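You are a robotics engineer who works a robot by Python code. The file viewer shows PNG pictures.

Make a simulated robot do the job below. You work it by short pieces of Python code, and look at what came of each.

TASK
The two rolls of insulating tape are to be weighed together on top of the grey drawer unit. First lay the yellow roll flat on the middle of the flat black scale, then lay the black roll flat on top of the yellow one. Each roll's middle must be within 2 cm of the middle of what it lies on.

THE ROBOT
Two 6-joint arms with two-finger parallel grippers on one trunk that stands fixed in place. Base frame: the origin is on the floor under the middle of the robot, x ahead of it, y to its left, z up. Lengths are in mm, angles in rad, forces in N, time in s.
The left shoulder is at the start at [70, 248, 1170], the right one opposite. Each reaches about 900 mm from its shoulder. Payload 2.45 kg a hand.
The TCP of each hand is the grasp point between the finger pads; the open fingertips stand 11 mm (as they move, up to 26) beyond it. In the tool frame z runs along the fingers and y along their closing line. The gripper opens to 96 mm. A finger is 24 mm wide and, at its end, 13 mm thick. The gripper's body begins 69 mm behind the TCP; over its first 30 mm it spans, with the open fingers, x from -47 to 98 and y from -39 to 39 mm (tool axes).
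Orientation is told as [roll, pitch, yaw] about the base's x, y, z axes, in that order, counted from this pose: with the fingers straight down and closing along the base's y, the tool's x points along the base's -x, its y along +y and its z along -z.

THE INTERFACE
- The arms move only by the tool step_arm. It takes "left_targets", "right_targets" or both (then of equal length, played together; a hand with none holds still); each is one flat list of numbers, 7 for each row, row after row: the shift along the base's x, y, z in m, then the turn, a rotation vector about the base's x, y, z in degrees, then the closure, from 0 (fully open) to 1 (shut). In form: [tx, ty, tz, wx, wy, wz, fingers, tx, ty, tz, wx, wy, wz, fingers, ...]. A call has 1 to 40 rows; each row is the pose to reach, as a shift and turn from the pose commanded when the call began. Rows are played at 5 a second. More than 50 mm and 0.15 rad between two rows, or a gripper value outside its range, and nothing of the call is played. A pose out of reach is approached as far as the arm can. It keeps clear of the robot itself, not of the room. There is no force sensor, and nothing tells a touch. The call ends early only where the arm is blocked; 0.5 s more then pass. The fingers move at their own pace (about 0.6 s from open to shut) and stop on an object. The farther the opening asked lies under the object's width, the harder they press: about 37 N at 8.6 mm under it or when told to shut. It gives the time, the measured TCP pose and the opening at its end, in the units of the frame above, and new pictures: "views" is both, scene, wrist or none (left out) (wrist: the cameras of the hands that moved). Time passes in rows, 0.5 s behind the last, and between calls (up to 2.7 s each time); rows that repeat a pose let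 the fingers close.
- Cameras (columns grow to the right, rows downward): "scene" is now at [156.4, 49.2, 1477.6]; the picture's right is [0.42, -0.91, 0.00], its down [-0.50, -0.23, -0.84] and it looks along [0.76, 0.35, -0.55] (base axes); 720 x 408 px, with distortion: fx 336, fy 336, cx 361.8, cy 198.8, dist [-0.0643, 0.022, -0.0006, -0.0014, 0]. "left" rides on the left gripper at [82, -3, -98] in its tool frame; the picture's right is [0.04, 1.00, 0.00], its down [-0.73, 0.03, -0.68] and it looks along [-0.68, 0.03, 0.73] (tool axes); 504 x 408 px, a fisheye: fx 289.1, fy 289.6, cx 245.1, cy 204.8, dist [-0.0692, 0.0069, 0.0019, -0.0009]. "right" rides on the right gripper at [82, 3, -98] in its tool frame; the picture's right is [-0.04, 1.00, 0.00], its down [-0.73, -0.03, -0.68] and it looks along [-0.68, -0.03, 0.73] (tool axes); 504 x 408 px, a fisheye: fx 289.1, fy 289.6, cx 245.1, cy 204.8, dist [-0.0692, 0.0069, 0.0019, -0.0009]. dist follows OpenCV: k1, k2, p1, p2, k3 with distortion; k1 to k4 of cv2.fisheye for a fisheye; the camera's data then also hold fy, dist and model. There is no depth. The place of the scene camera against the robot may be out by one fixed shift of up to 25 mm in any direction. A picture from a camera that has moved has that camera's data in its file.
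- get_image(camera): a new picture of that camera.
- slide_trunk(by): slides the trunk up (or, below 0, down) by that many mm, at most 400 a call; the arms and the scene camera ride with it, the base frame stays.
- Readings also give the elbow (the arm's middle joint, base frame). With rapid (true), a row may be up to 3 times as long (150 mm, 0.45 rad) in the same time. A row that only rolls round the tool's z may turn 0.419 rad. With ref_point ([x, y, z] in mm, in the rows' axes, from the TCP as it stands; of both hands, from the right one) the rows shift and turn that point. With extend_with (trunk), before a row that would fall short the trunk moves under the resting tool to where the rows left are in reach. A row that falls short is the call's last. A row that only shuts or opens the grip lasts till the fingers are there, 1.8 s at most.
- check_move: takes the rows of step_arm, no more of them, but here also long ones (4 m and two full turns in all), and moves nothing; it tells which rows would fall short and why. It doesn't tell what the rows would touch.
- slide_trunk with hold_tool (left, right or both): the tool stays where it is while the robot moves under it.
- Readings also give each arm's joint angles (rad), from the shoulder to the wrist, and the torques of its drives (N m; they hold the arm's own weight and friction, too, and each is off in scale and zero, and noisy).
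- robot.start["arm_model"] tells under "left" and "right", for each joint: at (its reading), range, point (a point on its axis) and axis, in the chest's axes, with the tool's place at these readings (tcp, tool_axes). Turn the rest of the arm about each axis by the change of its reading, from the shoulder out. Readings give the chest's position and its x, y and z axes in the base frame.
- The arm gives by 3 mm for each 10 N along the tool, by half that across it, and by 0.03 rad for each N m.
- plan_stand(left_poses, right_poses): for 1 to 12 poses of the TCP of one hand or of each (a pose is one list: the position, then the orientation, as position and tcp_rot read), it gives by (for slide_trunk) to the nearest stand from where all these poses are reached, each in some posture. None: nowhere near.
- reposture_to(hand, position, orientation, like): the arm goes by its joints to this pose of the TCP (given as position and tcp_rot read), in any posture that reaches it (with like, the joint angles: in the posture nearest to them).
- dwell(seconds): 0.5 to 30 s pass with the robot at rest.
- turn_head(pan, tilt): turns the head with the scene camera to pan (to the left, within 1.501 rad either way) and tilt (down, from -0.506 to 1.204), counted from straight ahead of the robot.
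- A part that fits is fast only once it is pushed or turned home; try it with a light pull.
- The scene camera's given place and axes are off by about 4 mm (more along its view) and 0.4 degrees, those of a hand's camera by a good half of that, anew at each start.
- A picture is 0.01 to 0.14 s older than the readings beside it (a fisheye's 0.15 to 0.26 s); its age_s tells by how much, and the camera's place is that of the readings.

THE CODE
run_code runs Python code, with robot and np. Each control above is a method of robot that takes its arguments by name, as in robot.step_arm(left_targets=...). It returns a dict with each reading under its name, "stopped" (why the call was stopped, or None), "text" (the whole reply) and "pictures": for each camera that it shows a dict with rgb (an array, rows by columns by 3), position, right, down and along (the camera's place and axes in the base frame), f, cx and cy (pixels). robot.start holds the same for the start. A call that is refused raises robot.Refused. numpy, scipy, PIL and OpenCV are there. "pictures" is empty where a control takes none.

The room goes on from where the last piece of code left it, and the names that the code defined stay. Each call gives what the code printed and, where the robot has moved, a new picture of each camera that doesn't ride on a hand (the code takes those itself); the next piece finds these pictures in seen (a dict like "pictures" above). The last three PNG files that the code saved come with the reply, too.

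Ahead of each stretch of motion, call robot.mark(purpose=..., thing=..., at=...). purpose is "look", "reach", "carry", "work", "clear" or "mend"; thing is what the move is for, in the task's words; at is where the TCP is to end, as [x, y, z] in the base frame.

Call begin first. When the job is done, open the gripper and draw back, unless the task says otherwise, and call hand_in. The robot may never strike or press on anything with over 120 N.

Request:
begin()

```text
The code runs in /workdir/runs/start0.
time_s: 0.0
left_position: [461.3, 452.5, 1160.1]
left_tcp_rot: [0.0, 0.002, -0.001]
left_grip_width: 96.0
left_joint angles: [2.95, 0.642, 0.0, 1.796, -0.684, -1.197, 0.145]
left_joint torques: [12.15, -10.81, -1.03, -5.51, -0.09, 0.21, 0.14]
left_elbow: [159.3, 471.3, 1459.5]
right_position: [648.3, -2.9, 1254.5]
right_tcp_rot: [-0.002, 0.0, 0.0]
right_grip_width: 95.9
right_joint angles: [2.054, -0.361, 0.0, 0.023, 0.182, -1.997, 0.398]
right_joint torques: [16.17, 7.33, 3.8, -6.82, 0.34, 0.04, 0.03]
right_elbow: [395.3, -115.7, 1306.1]
trunk travel left (down, up): [-654.0, 186.0]
chest position: [4.4, 1.5, 1169.2]
chest axes: [[1.0, 0.0004, -0.0038], [-0.0004, 1.0, -0.002], [0.0038, 0.002, 1.0]]
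head pan, tilt: [0.429, 0.578]
at 0 s; pictures: scene
```

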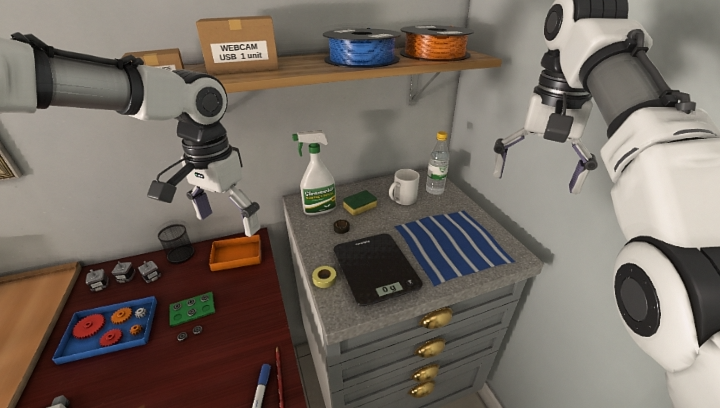

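```python
import numpy as np, cv2
from PIL import Image
print({k:v for k,v in robot.start.items() if k not in ('pictures',)})
P={}
for c in ['scene','left','right']:
    r=robot.get_image(camera=c)
    p=r['pictures'][c]; P[c]=p
    print(c,{k:v for k,v in p.items() if k!='rgb'})
def save(img,name,crop=None,s=1):
    im=Image.fromarray(img)
    if crop: im=im.crop(crop)
    im=im.resize((int(im.width*s),int(im.height*s)),Image.BICUBIC)
    im.save(name)
save(P['scene']['rgb'],'a.png',(270,120,560,360),4)
save(P['left']['rgb'],'b.png',s=2)
save(P['right']['rgb'],'c.png',s=2)
```

```text
{'stopped': None, 'text': 'time_s: 0.0\nleft_position: [461.3, 452.5, 1160.1]\nleft_tcp_rot: [0.0, 0.002, -0.001]\nleft_grip_width: 96.0\nleft_joint angles: [2.95, 0.642, 0.0, 1.796, -0.684, -1.197, 0.145]\nleft_joint torques: [12.15, -10.81, -1.03, -5.51, -0.09, 0.21, 0.14]\nleft_elbow: [159.3, 471.3, 1459.5]\nright_position: [648.3, -2.9, 1254.5]\nright_tcp_rot: [-0.002, 0.0, 0.0]\nright_grip_width: 95.9\nright_joint angles: [2.054, -0.361, 0.0, 0.023, 0.182, -1.997, 0.398]\nright_joint torques: [16.17, 7.33, 3.8, -6.82, 0.34, 0.04, 0.03]\nright_elbow: [395.3, -115.7, 1306.1]\ntrunk travel left (down, up): [-654.0, 186.0]\nchest position: [4.4, 1.5, 1169.2]\nchest axes: [[1.0, 0.0004, -0.0038], [-0.0004, 1.0, -0.002], [0.0038, 0.002, 1.0]]\nhead pan, tilt: [0.429, 0.578]', 'time_s': 0.0, 'left_position': [461.3, 452.5, 1160.1], 'left_tcp_rot': [0.0, 0.002, -0.001], 'left_grip_width': 96.0, 'left_joint angles': [2.95, 0.642, 0.0, 1.796, -0.684, -1.197, 0.145], 'left_joint torques': [12.15, -10.81, -1.03, -5.51, -0.09, 0.21, 0.14], 'left_elbow': [159.3, 471.3, 1459.5], 'right_position': [648.3, -2.9, 1254.5], 'right_tcp_rot': [-0.002, 0.0, 0.0], 'right_grip_width': 95.9, 'right_joint angles':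 [2.054, -0.361, 0.0, 0.023, 0.182, -1.997, 0.398], 'right_joint torques': [16.17, 7.33, 3.8, -6.82, 0.34, 0.04, 0.03], 'right_elbow': [395.3, -115.7, 1306.1], 'trunk travel left (down, up)': [-654.0, 186.0], 'chest position': [4.4, 1.5, 1169.2], 'chest axes': [[1.0, 0.0004, -0.0038], [-0.0004, 1.0, -0.002], [0.0038, 0.002, 1.0]], 'head pan, tilt': [0.429, 0.578], 'arm_model': {'left': {'at': [2.94908, 0.64228, 0.0, 1.79594, -0.68417, -1.19782, 0.14469], 'range': [[-1.15192, 2.96706], [-0.40143, 2.56563], [0.0, 0.0], [0.03491, 2.51327], [-2.86234, 2.86234], [-2.00713, 2.00713], [-3.00197, 3.00197]], 'point': [[65.6, 173.6, 0.8], [65.6, 245.9, 1.0], [82.5, 313.3, 89.8], [152.5, 470.5, 291.2], [255.8, 475.3, 277.9], [451.3, 447.1, 202.0], [451.7, 447.3, 147.0]], 'axis': [[0.0, -1.0, -0.002], [-0.9822, -0.0004, 0.1876], [0.0, 0.0, 0.0], [-0.1124, 0.8019, -0.5868], [-0.9239, 0.133, 0.3588], [-0.1441, -0.9896, -0.004], [-0.0065, -0.0031, 1.0]], 'slides': [False, False, False, False, False, False, False], 'tcp': [452.7, 447.8, -4.6], 'tool_axes': [[-1.0, -0.0002, -0.0065], [-0.0002, 1.0, 0.0031], [0.0065, 0.0031, -1.0]]}, 'right': {'at': [2.05495, -0.36059, 0.0, 0.02199, 0.18134, -1.99735, 0.39776], 'range': [[-1.15192, 2.96706], [-0.40143, 2.56563], [0.0, 0.0], [0.03491, 2.51327], [-2.86234, 2.86234], [-2.00713, 2.00713], [-3.00197, 3.00197]], 'point': [[65.6, -178.2, 0.1], [65.6, -250.5, 0.0], [158.8, -210.9, 49.5], [390.7, -118.2, 137.7], [460.0, -83.0, 207.2], [637.1, -8.5, 296.1], [637.4, -8.3, 241.1]], 'axis': [[0.0, -1.0, -0.002], [0.4688, 0.0018, -0.8833], [0.0, 0.0, 0.0], [-0.3117, 0.936, -0.1636], [0.8366, 0.352, 0.4199], [0.3878, -0.9217, -0.0001], [0.0062, 0.0027, -1.0]], 'slides': [False, False, False, False, False, False, False], 'tcp': [638.4, -7.9, 89.5], 'tool_axes':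 [[-1.0, -0.0005, -0.0062], [-0.0005, 1.0, 0.0027], [0.0062, 0.0027, -1.0]]}}}
scene {'position': array([ 156.4,   49.2, 1477.6]), 'right': array([ 4.169e-01, -9.090e-01,  2.000e-04]), 'down': array([-0.4989, -0.229 , -0.8358]), 'along': array([ 0.7598,  0.3483, -0.549 ]), 'f': 336.0, 'cx': 361.8, 'cy': 198.8, 'fy': 336.0, 'dist': array([-0.0643,  0.022 , -0.0006, -0.0014,  0.    ]), 'model': 'radial', 'age_s': 0.044}
left {'position': array([ 379.4,  449.8, 1256. ]), 'right': array([-3.840e-02,  9.993e-01, -3.000e-04]), 'down': array([0.7343, 0.0284, 0.6782]), 'along': array([ 0.6777,  0.0259, -0.7349]), 'f': 289.1, 'cx': 245.1, 'cy': 204.8, 'fy': 289.6, 'dist': array([-0.0692,  0.0069,  0.0019, -0.0009]), 'model': 'fisheye', 'age_s': 0.225}
right {'position': array([5.6560e+02, 4.0000e-01, 1.3513e+03]), 'right': array([ 3.870e-02,  9.992e-01, -5.000e-04]), 'down': array([ 0.734 , -0.028 ,  0.6786]), 'along': array([ 0.6781, -0.0266, -0.7346]), 'f': 289.1, 'cx': 245.1, 'cy': 204.8, 'fy': 289.6, 'dist': array([-0.0692,  0.0069,  0.0019, -0.0009]), 'model': 'fisheye', 'age_s': 0.26}
at 0 s; pictures: a.png, b.png, c.png
```

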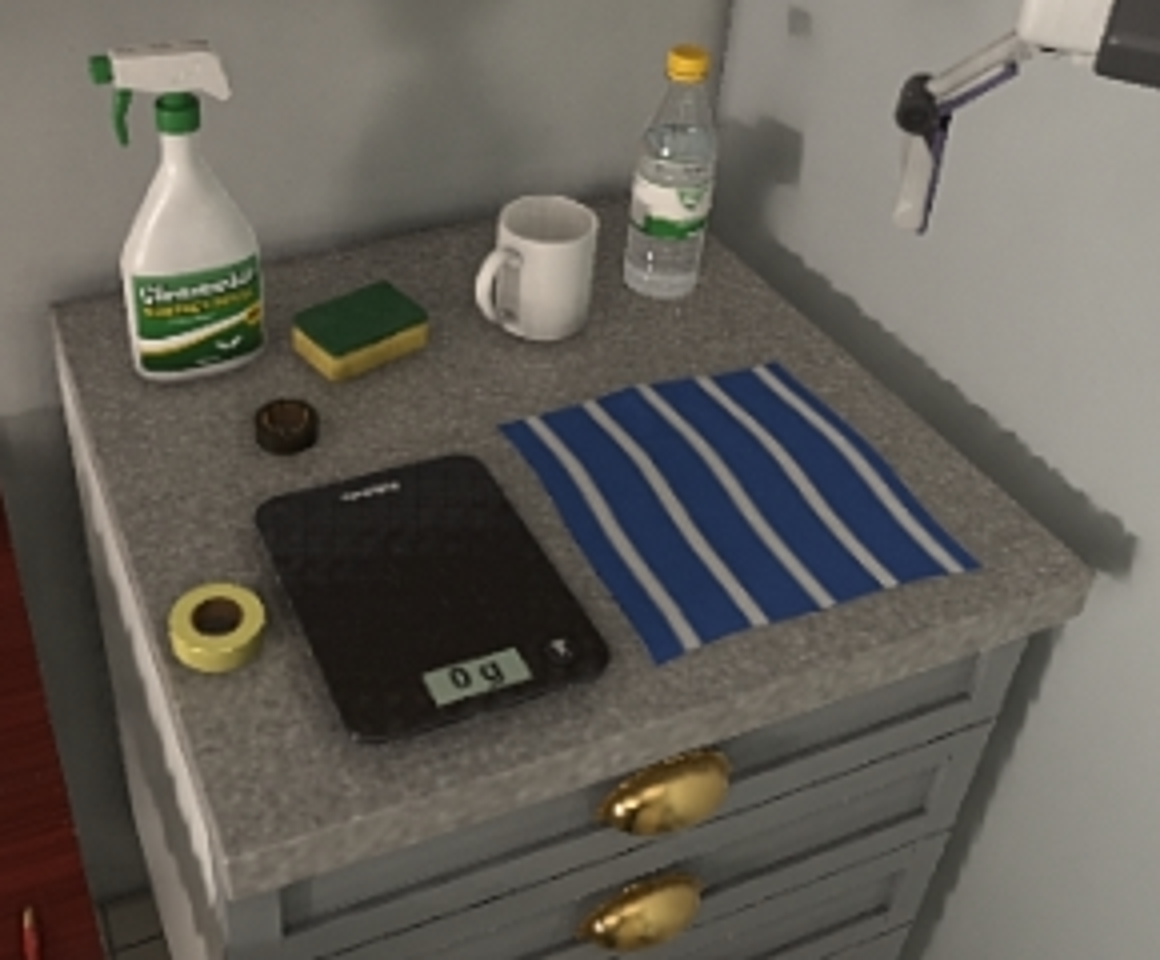

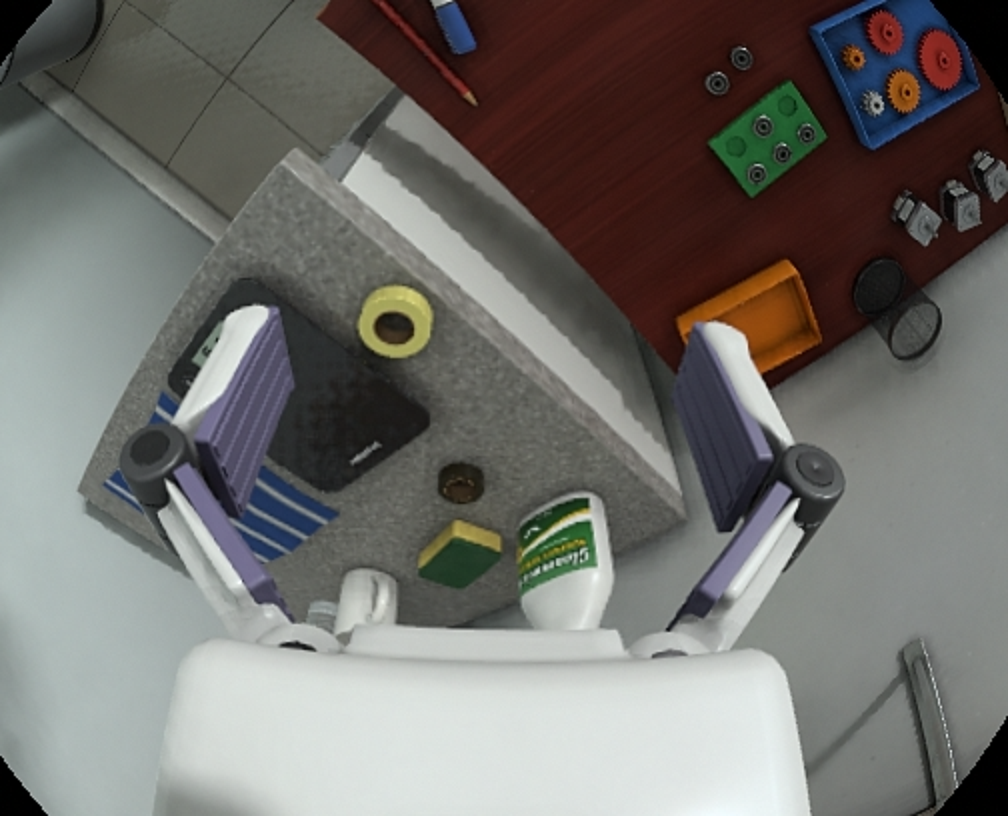

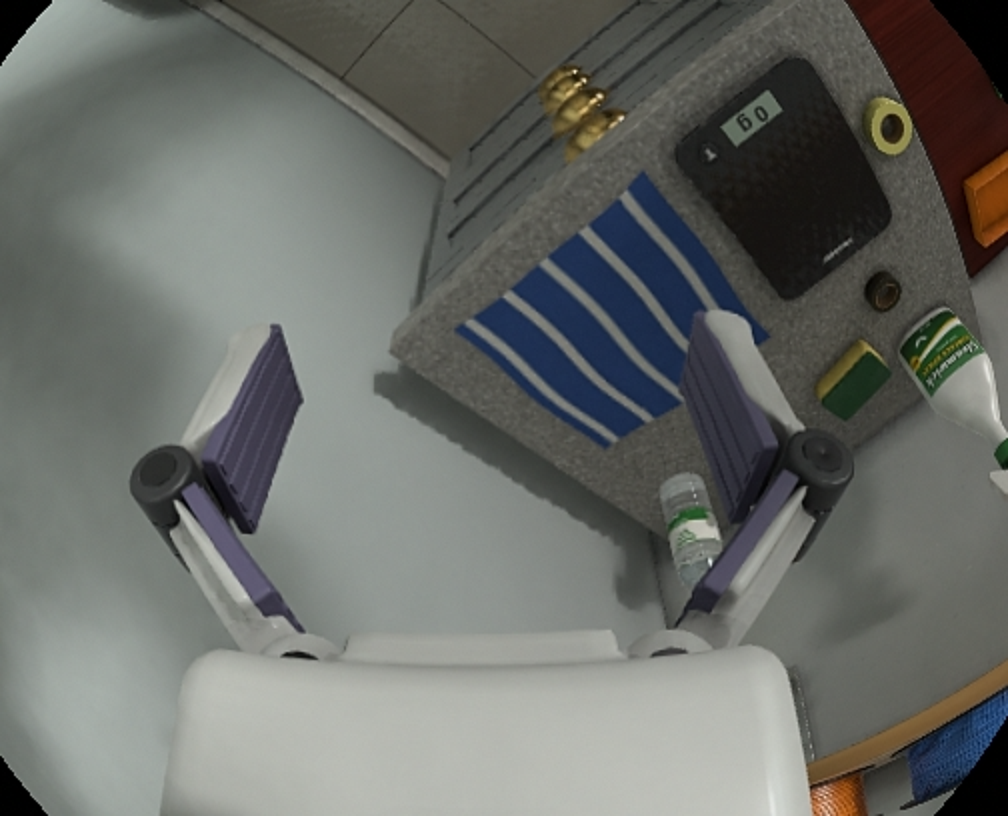

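```python
def ray(p,uv):
    K=np.array([[p['f'],0,p['cx']],[0,p['fy'],p['cy']],[0,0,1.]])
    uv=np.array(uv,float).reshape(-1,1,2)
    if p['model']=='fisheye': n=cv2.fisheye.undistortPoints(uv,K,np.array(p['dist'],float))
    else: n=cv2.undistortPointsIter(uv,K,np.array(p['dist'],float),None,None,(3,100,1e-9))
    n=n.reshape(-1,2)
    d=n[:,:1]*p['right']+n[:,1:]*p['down']+p['along']
    d/=np.linalg.norm(d,axis=1,keepdims=True)
    return d if len(d)>1 else d[0]
def proj(p,X):
    K=np.array([[p['f'],0,p['cx']],[0,p['fy'],p['cy']],[0,0,1.]])
    X=np.array(X,float).reshape(-1,3)-p['position']
    C=np.stack([X@p['right'],X@p['down'],X@p['along']],1)
    if p['model']=='fisheye': uv,_=cv2.fisheye.projectPoints(C.reshape(-1,1,3),np.zeros(3),np.zeros(3),K,np.array(p['dist'],float))
    else: uv,_=cv2.projectPoints(C.reshape(-1,1,3),np.zeros(3),np.zeros(3),K,np.array(p['dist'],float))
    return uv.reshape(-1,2)
def tri(obs):
    A=np.zeros((3,3));b=np.zeros(3);L=[]
    for p,uv in obs:
        d=ray(p,uv);M=np.eye(3)-np.outer(d,d);A+=M;b+=M@p['position'];L.append((M,p['position']))
    X=np.linalg.solve(A,b)
    return X.round(1),[round(float(np.linalg.norm(M@(X-o))),1) for M,o in L]
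def onz(p,uv,z):
    d=ray(p,uv)
    if d.ndim==1: return p['position']+d*(z-p['position'][2])/d[2]
    return p['position']+d*((z-p['position'][2])/d[:,2])[:,None]
def zoom(p,name,crop,s,gamma=1.0,pts=None,step=10):
    img=(255*(p['rgb']/255.)**gamma).astype(np.uint8)
    x0,y0,x1,y1=crop
    im=cv2.resize(img[y0:y1,x0:x1],None,fx=s,fy=s,interpolation=cv2.INTER_CUBIC)
    im=np.ascontiguousarray(im)
    for x in range((x0+step-1)//step*step,x1,step):
        X=int((x-x0+.5)*s);cv2.line(im,(X,0),(X,8),(255,255,0),1);cv2.putText(im,str(x),(X-12,20),0,.35,(255,255,0))
    for y in range((y0+step-1)//step*step,y1,step):
        Y=int((y-y0+.5)*s);cv2.line(im,(0,Y),(8,Y),(255,255,0),1);cv2.putText(im,str(y),(10,Y+4),0,.35,(255,255,0))
    if pts is not None:
        for u,v in pts:
            cv2.circle(im,(int((u-x0+.5)*s),int((v-y0+.5)*s)),1,(255,0,0),-1)
    Image.fromarray(im).save(name)
zoom(P['scene'],'a.png',(300,210,440,320),8,.7)
zoom(P['left'],'b.png',(70,120,260,270),6,.7)
zoom(P['right'],'c.png',(330,20,470,170),7,.7)
```

```text
at 0 s; pictures: a.png, b.png, c.png
```

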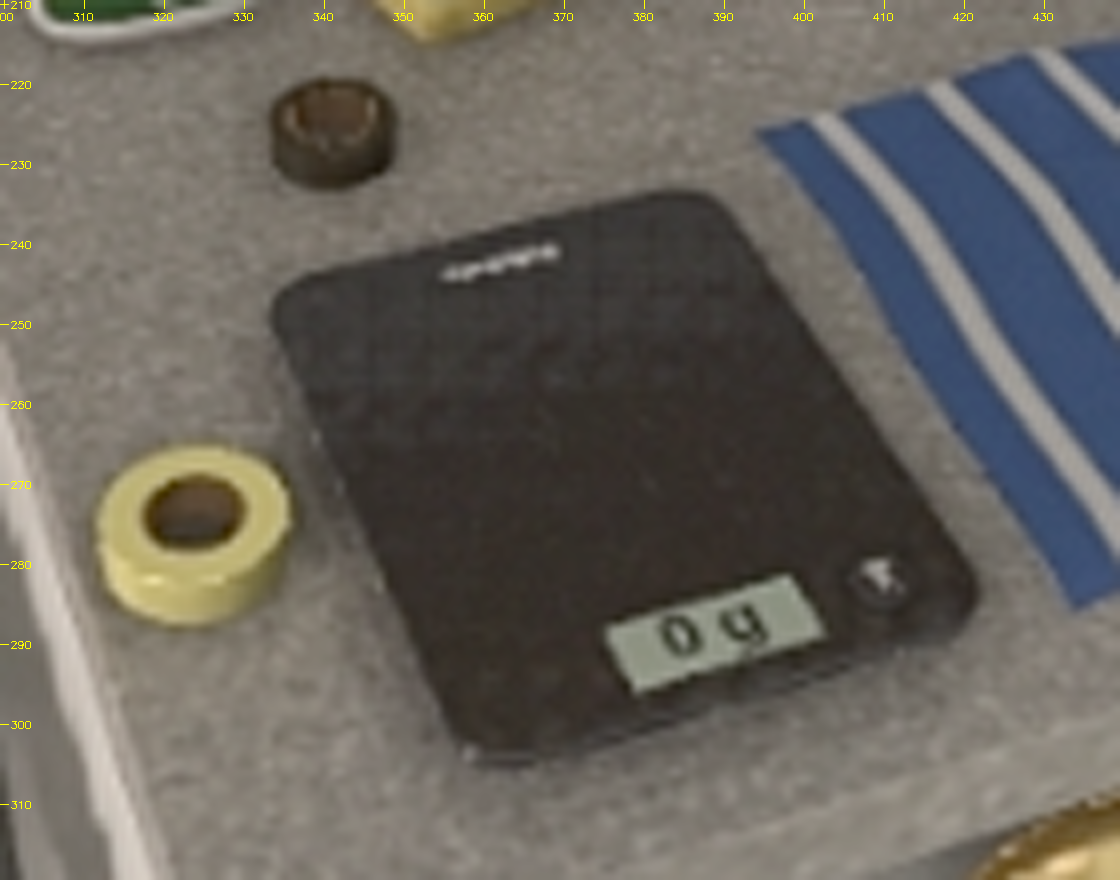

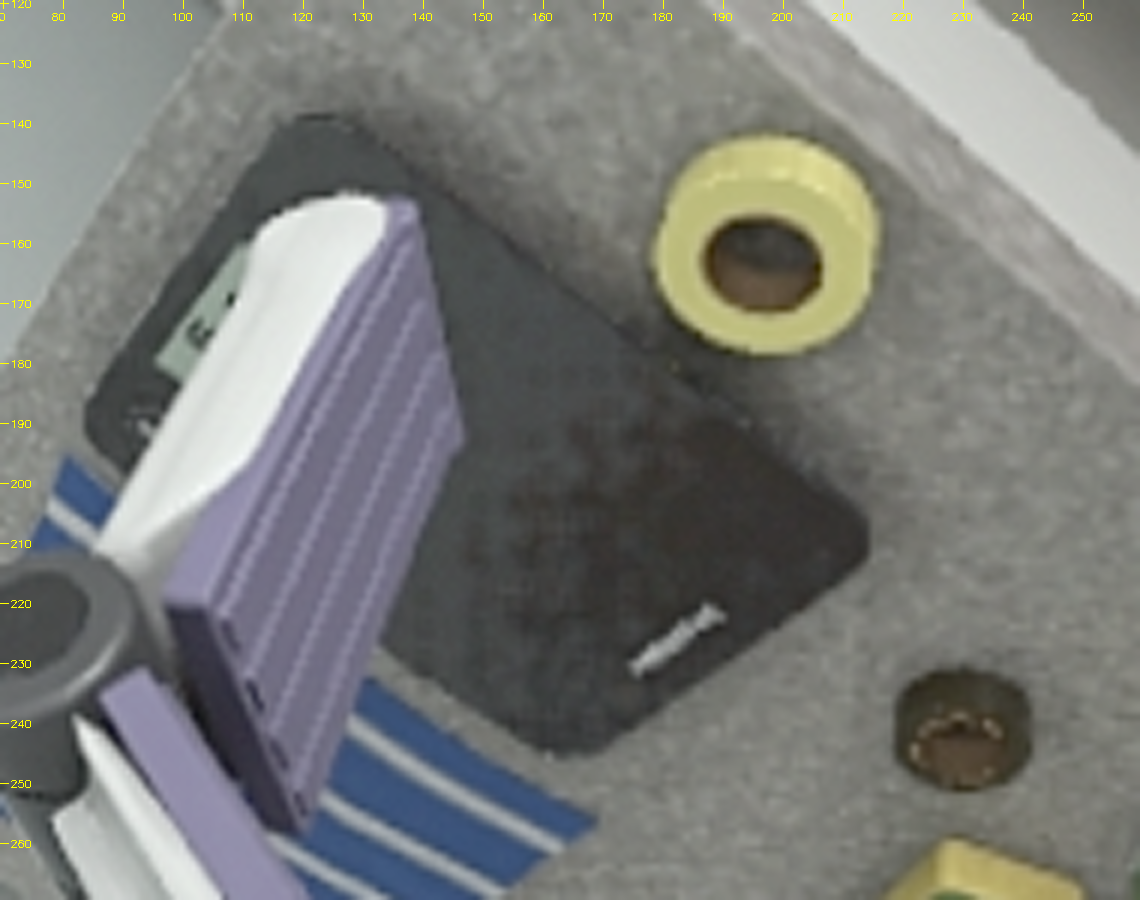

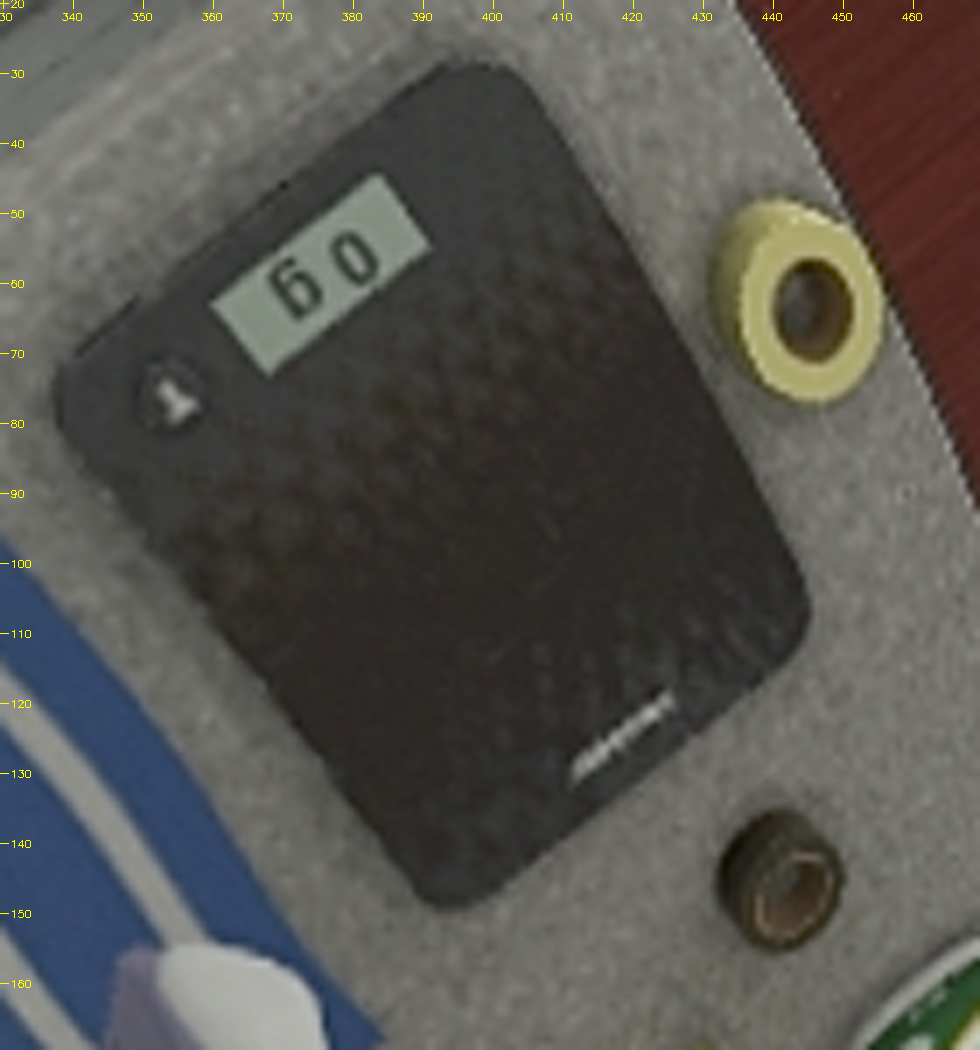

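```python
S=lambda X,Y:(P['scene'],(300+X/8-.5,210+Y/8-.5))
Lc=lambda X,Y:(P['left'],(70+X/6-.5,120+Y/6-.5))
Rc=lambda X,Y:(P['right'],(330+X/7-.5,20+Y/7-.5))
feat={'yel':[S(194,513),Lc(763,265),Rc(812,309)],
'blk':[S(333,113),Lc(958,748),Rc(793,896)],
'logo':[S(500,263),Lc(677,640),Rc(622,737)],
'dBR':[S(828,636),Lc(155,358),Rc(210,305)],
'dTL':[S(604,627),Rc(433,243)],'dTR':[S(790,574),Rc(268,378)],'dBL':[S(635,696),Rc(380,173)],
'towel':[S(755,132),Lc(598,822)]}
for k,o in feat.items():
    print(k,tri(o), 'LR',tri(o[1:]) if len(o)==3 else '')
```

```text
yel (array([640.5, 380.2, 883.4]), [7.4, 3.5, 5.3]) LR (array([638.4, 384. , 885.2]), [1.6, 1.6])
blk (array([835.1, 432.9, 883.9]), [6.4, 2.8, 5.4]) LR (array([833.3, 435.9, 885.8]), [2.6, 2.6])
logo (array([786.2, 342.6, 883. ]), [5.4, 1.9, 4.9]) LR (array([784.6, 345.2, 885.1]), [2.2, 2.2])
dBR (array([673.7, 187.3, 883.6]), [4.7, 2.8, 4.6]) LR (array([672.3, 190.2, 884.7]), [2.6, 2.6])
dTL (array([644.5, 242.9, 895.5]), [4.2, 4.2]) LR 
dTR (array([689.5, 202.9, 890.6]), [4.1, 4.1]) LR 
dBL (array([629. , 227.3, 891. ]), [4.7, 4.7]) LR 
towel (array([915.9, 292.1, 860.4]), [0.2, 0.2]) LR
at 0 s; pictures: none, as the robot has not moved
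```

```python
zoom(P['scene'],'a.png',(275,160,555,355),4,.7,step=20)
zoom(P['left'],'b.png',(30,60,360,320),4,.7,step=20)
zoom(P['right'],'c.png',(185,0,504,270),4,.7,step=20)
```

```text
at 0 s; pictures: a.png, b.png, c.png
```

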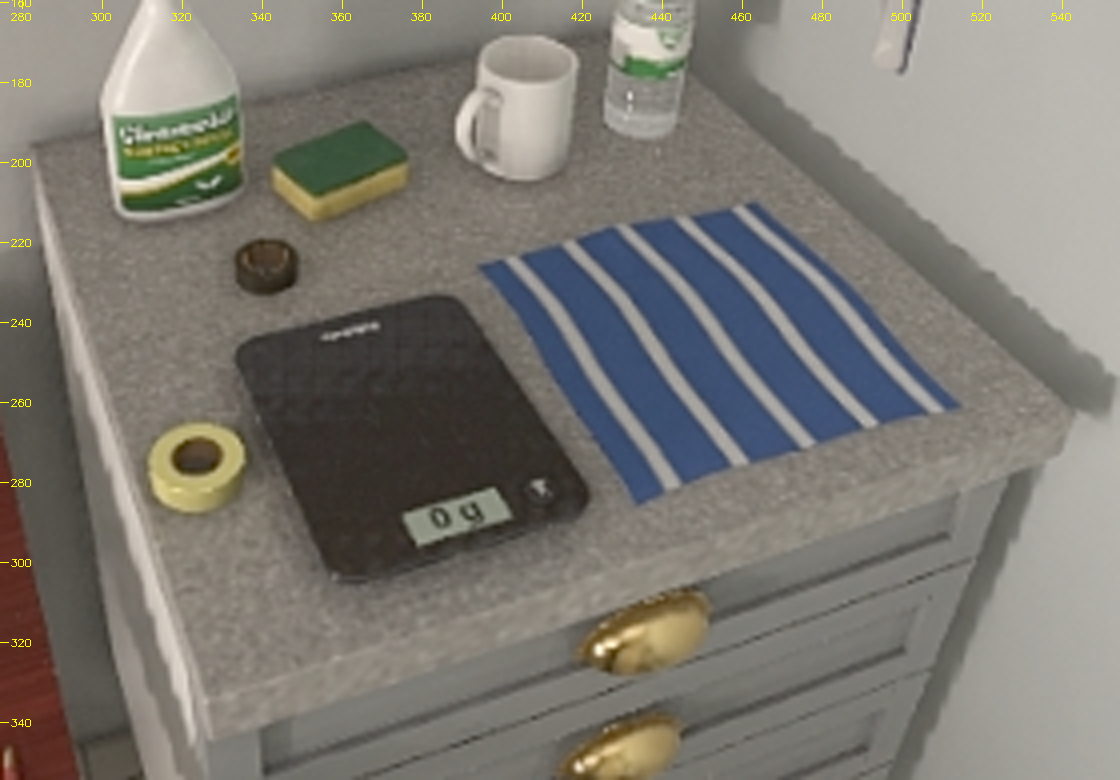

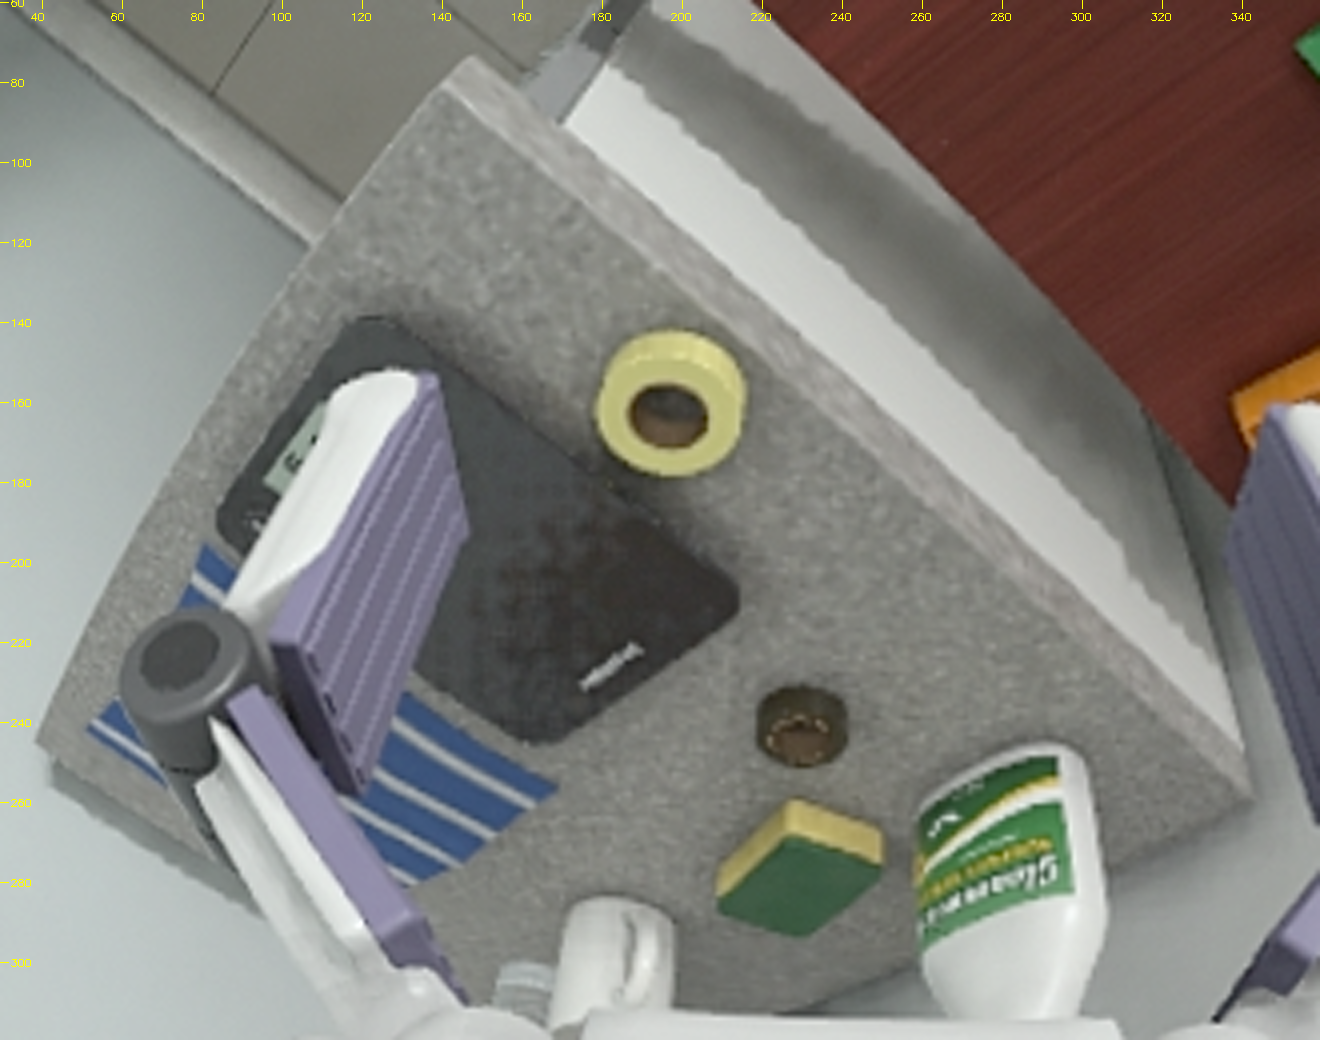

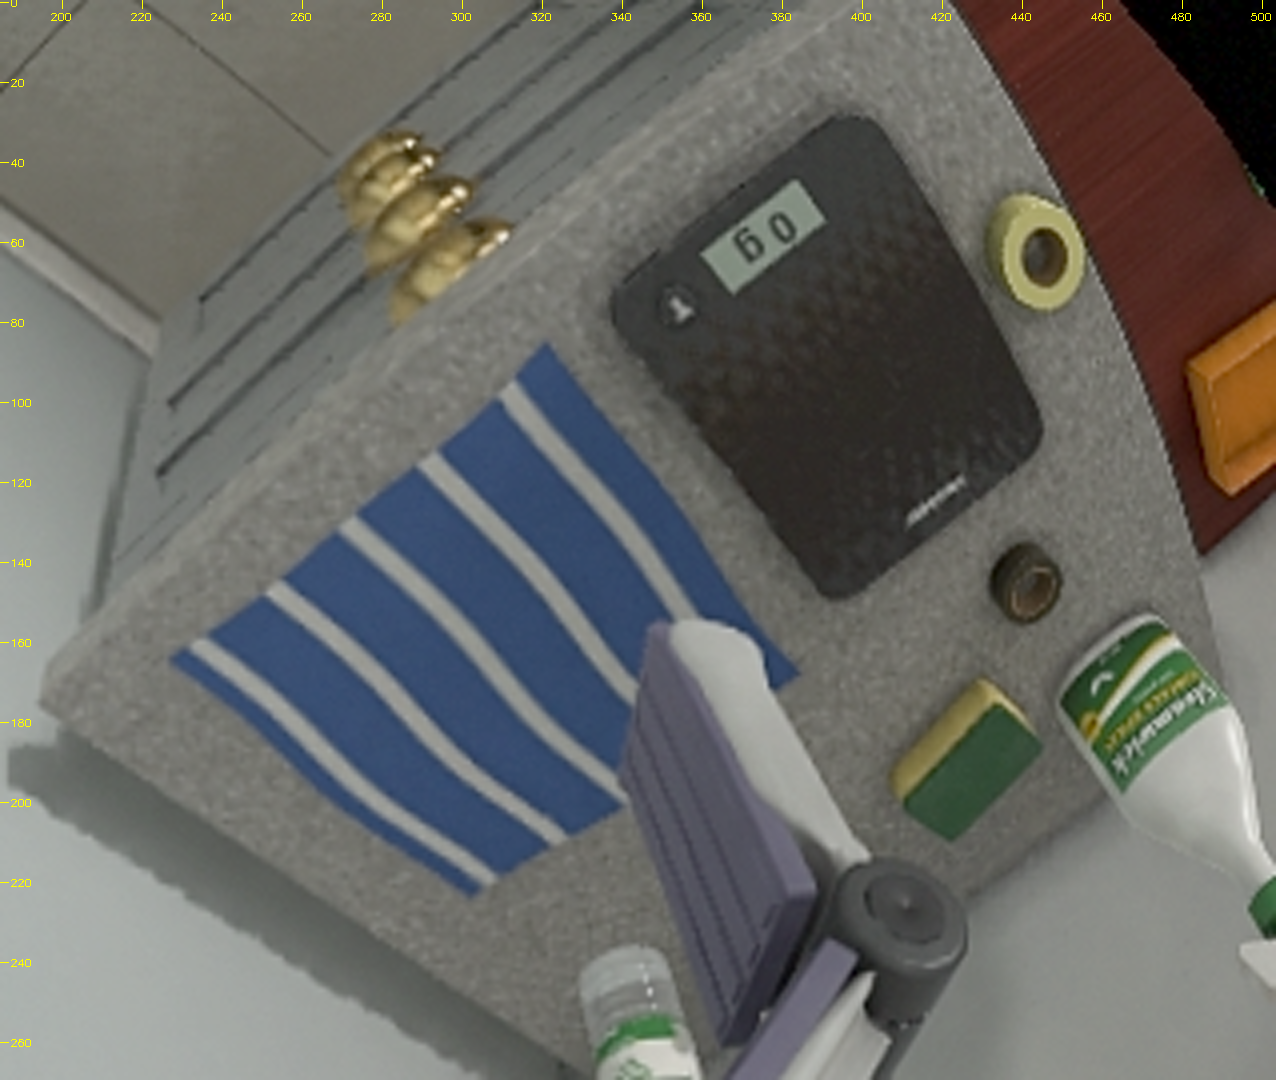

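```python
from scipy.optimize import least_squares
from scipy.spatial.transform import Rotation as Rot
S4=lambda X,Y:(P['scene'],(275+X/4-.5,160+Y/4-.5))
L4=lambda X,Y:(P['left'],(30+X/4-.5,60+Y/4-.5))
R4=lambda X,Y:(P['right'],(185+X/4-.5,0+Y/4-.5))
feat['towel']=[S(755,132),Lc(598,822),R4(801,674)]
feat['towel2']=[S4(636,505),L4(206,541),R4(547,342)]
feat['towel3']=[S4(961,406),L4(85,728),R4(169,659)]
feat['towel4']=[S4(757,201),R4(474,898)]
feat['cornerNL']=[S4(207,702),L4(445,82)]
feat['cornerFL']=[S4(32,146),L4(1252,797)]
feat['cornerNR']=[S4(1073,410),L4(36,741),R4(40,706)]
feat['sp1']=[S4(318,197),L4(797,833),R4(1000,699)]
feat['sp2']=[S4(409,158),L4(717,907),R4(902,802)]
feat['sp3']=[S4(365,121),L4(800,938),R4(951,842)]
feat['sp4']=[S4(272,162),L4(884,864),R4(1043,745)]
for c in P: P[c]['name']=c
def adj(p,x):
    q=dict(p);R=Rot.from_rotvec(np.radians(x[3:6])).as_matrix()
    q['position']=p['position']+x[:3]
    for k in('right','down','along'):q[k]=R@p[k]
    return q
names=list(feat)
flat={'T':['cornerNL','cornerFL','cornerNR'],'S':['logo','dBR','dTL','dTR','dBL']}
def res(x):
    C={c:adj(P[c],x[6*i:6*i+6]) for i,c in enumerate(['scene','left','right'])}
    r=list(x[:3]/12)+list(x[3:6]/.35)+list(x[6:9]/2)+list(x[9:12]/.25)+list(x[12:15]/2)+list(x[15:18]/.25)
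    X=x[18:].reshape(-1,3)
    for n,Xi in zip(names,X):
        for p,uv in feat[n]: r+=list((proj(C[p['name']],Xi)[0]-uv)/.5)
    for g in flat.values():
        z=np.array([X[names.index(n),2] for n in g]);r+=list((z-z.mean())/.5)
    return np.array(r)
x0=np.concatenate([np.zeros(18)]+[tri(feat[n])[0] for n in names])
sol=least_squares(res,x0,loss='soft_l1')
np.set_printoptions(suppress=True,precision=2,linewidth=150)
print(sol.cost,sol.x[:18].reshape(3,6))
X=dict(zip(names,sol.x[18:].reshape(-1,3)))
for n in names:print(n,X[n])
C={c:adj(P[c],sol.x[6*i:6*i+6]) for i,c in enumerate(['scene','left','right'])}
def ortho(p,z,xr,yr,s=3,gamma=.7):
    xs=np.arange(xr[1],xr[0],-1/s);ys=np.arange(yr[1],yr[0],-1/s)
    G=np.stack([np.repeat(xs,len(ys)),np.tile(ys,len(xs)),np.full(len(xs)*len(ys),z)],1)
    uv=proj(p,G).reshape(len(xs),len(ys),2).astype(np.float32)
    img=(255*(p['rgb']/255.)**gamma).astype(np.uint8)
    im=cv2.remap(img,uv[...,0],uv[...,1],cv2.INTER_CUBIC)
    for x in range((xr[0]+19)//20*20,xr[1],20):
        Y=int((xr[1]-x)*s);cv2.line(im,(0,Y),(8,Y),(255,255,0));cv2.putText(im,str(x),(10,Y+4),0,.35,(255,255,0))
    for y in range((yr[0]+19)//20*20,yr[1],20):
        Xp=int((yr[1]-y)*s);cv2.line(im,(Xp,0),(Xp,8),(255,255,0));cv2.putText(im,str(y),(Xp-12,20),0,.35,(255,255,0))
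    return im
zs=X['logo'][2]
for c,n in zip(C,'abc'): Image.fromarray(ortho(C[c],zs,(560,900),(130,480))).save(n+'.png')
```

```text
13.150814808279105 [[-10.72   5.07  20.62   0.09   0.47  -0.18]
 [  0.66   0.02   0.37  -0.02  -0.23   0.18]
 [ -0.41  -0.15  -0.69   0.01   0.07   0.02]]
yel [638.47 384.19 886.67]
blk [832.88 436.42 887.44]
logo [784.49 346.   886.29]
dBR [672.59 190.6  886.22]
dTL [646.92 251.81 886.36]
dTR [690.73 208.83 886.24]
dBL [629.52 234.32 886.21]
towel [906.53 297.36 871.65]
towel2 [726.37 128.75 869.08]
towel3 [894.77 -49.25 870.72]
towel4 [1068.69  120.27  877.36]
cornerNL [502.1  302.6  865.91]
cornerFL [910.82 706.38 865.92]
cornerNR [ 924.76 -120.64  865.99]
sp1 [906.39 434.82 894.14]
sp2 [984.45 386.24 896.74]
sp3 [1014.09  437.2   901.45]
sp4 [936.24 485.32 895.6 ]
at 0 s; pictures: a.png, b.png, c.png
```

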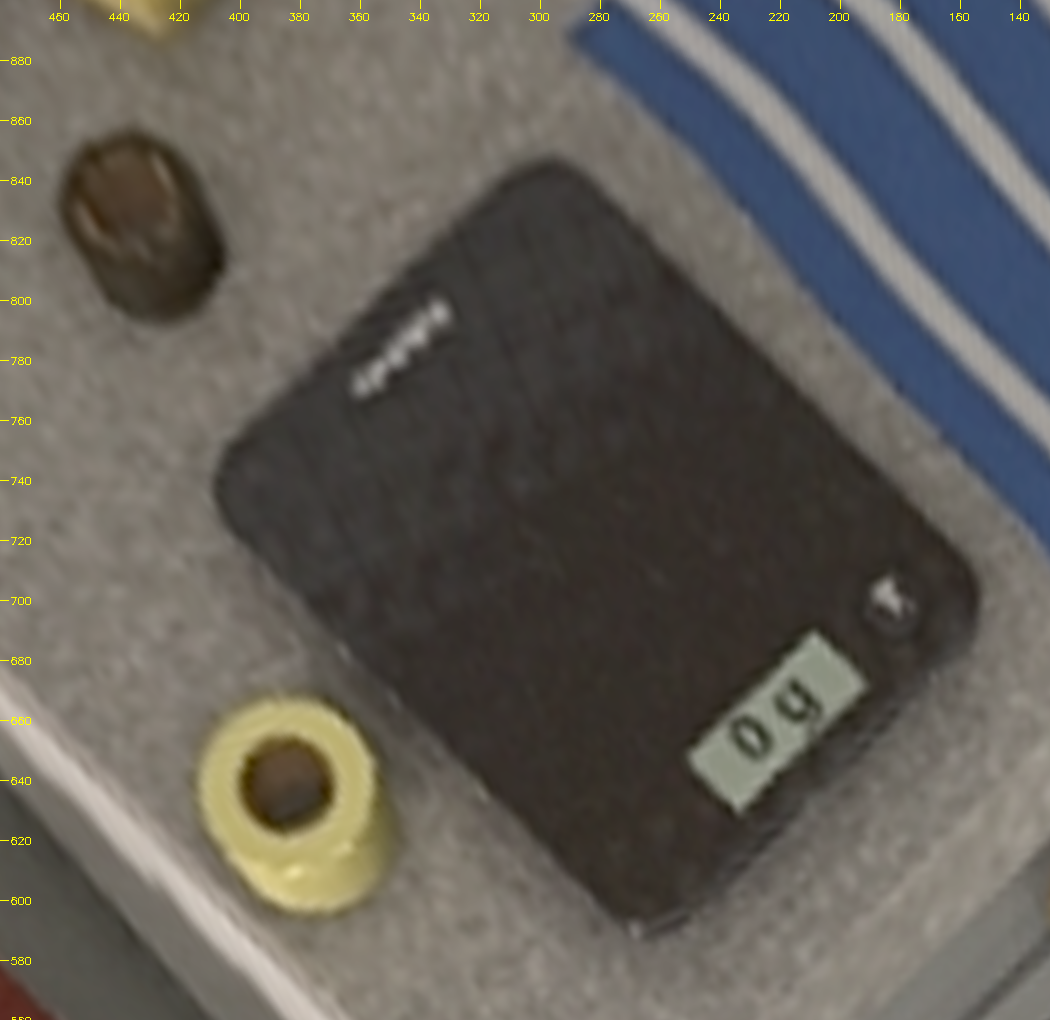

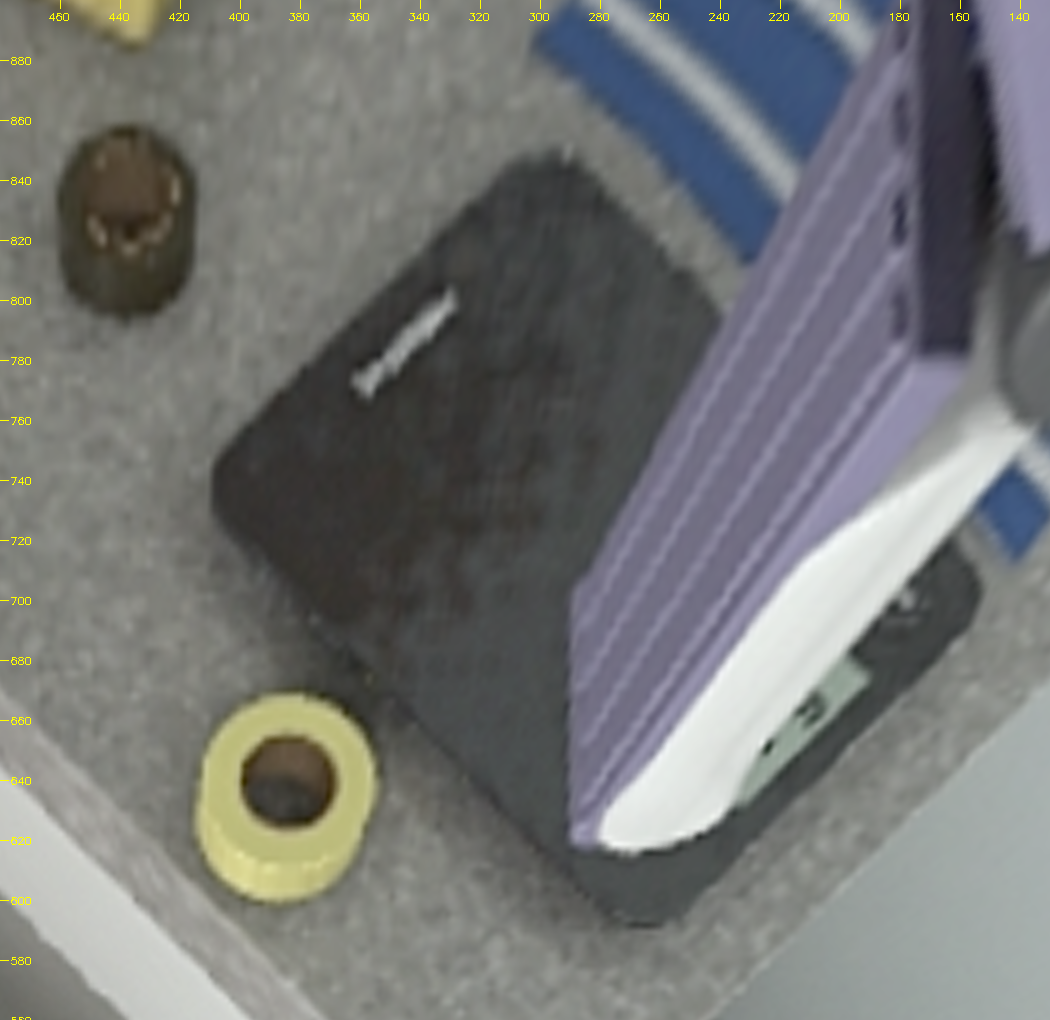

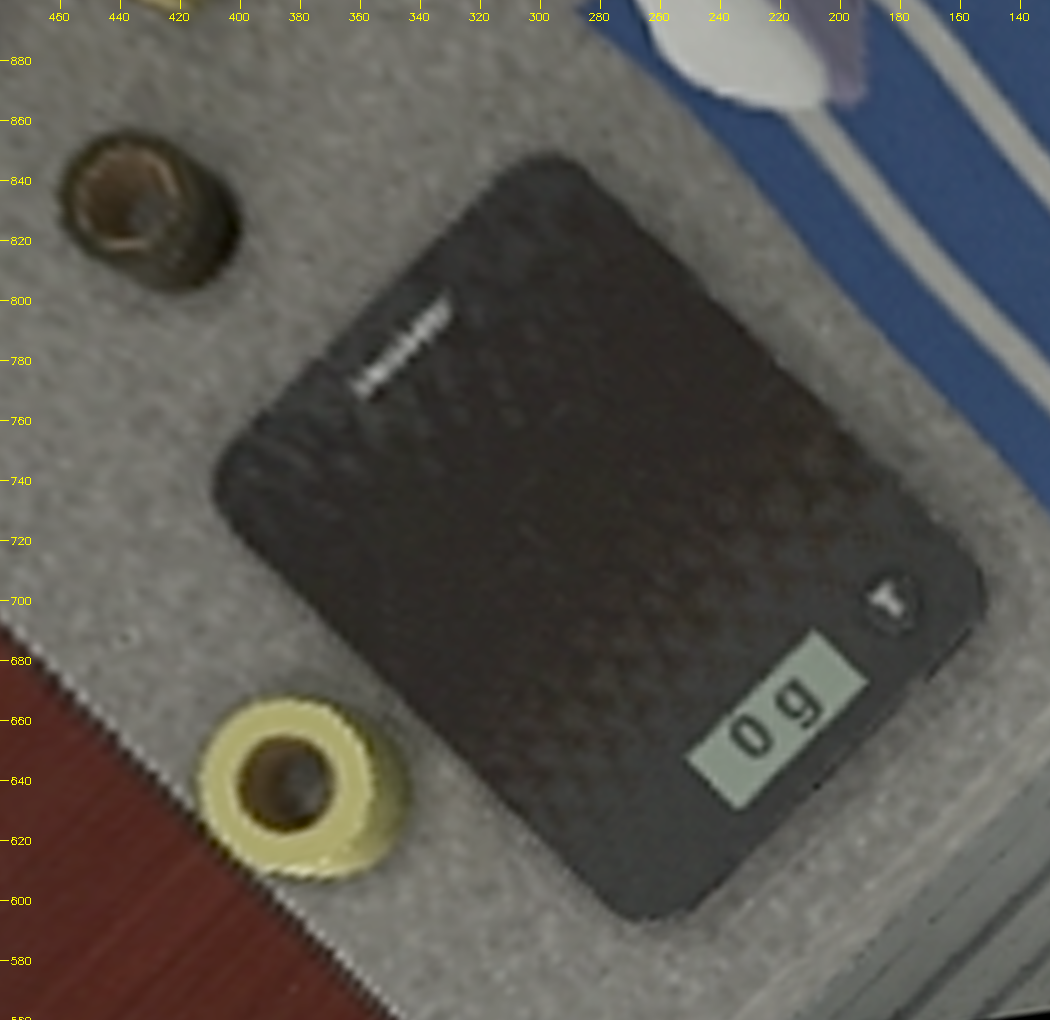

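```python
zt=867
Image.fromarray(ortho(C['left'],zt,(560,1060),(200,720),s=2)).save('a.png')
Image.fromarray(ortho(C['scene'],zt,(560,1060),(200,720),s=2)).save('b.png')
zoom(P['scene'],'c.png',(200,0,520,240),3,.8,step=20)
# spray bottle base, on the worktop
for o in [S4(125,217),S4(185,218),S4(243,195)]: print(onz(C['scene'],o[1],zt))
for o in [L4(920,800),L4(1045,745),L4(1085,765)]: print(onz(C['left'],o[1],zt))
for o in [R4(1060,695),R4(1150,617)]: print(onz(C['right'],o[1],zt))
st=np.array(robot.start['left_position'])
def row(pos,yaw,g,base,byaw=0): 
    return list((np.array(pos)-base)/1000)+[0,0,yaw-byaw,g]
for yaw in (-45,-30):
    rows=[]
    for pos in [(638,384,960),(638,384,893),(638,384,940),(720,280,940),(720,280,912),(720,280,970),(833,436,960),(833,436,895),(833,436,960),(720,280,960),(720,280,933),(680,300,1050)]:
        rows+=row(pos,yaw,0.2,st)
    print(robot.check_move(left_targets=[float(v) for v in rows])['text'])
```

```text
[855.64 576.31 867.  ]
[874.07 531.96 867.  ]
[920.84 504.83 867.  ]
[909.95 504.41 867.  ]
[858.38 568.3  867.  ]
[875.83 594.04 867.  ]
[920.03 514.5  867.  ]
[853.79 575.79 867.  ]
left hand would fall short: row 7, 8, 9, 10 (row 7: the arm is stretched; short by 134.0 mm and 0.0 rad; another posture of the arm reaches the last pose; with extend_with the robot looks for a place from which the rows are in reach)
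left hand would fall short: row 7, 8, 9, 10 (row 7: the arm is stretched; short by 134.0 mm and 0.0 rad; another posture of the arm reaches the last pose; with extend_with the robot looks for a place from which the rows are in reach)
at 0 s; pictures: scene, a.png, b.png, c.png
```

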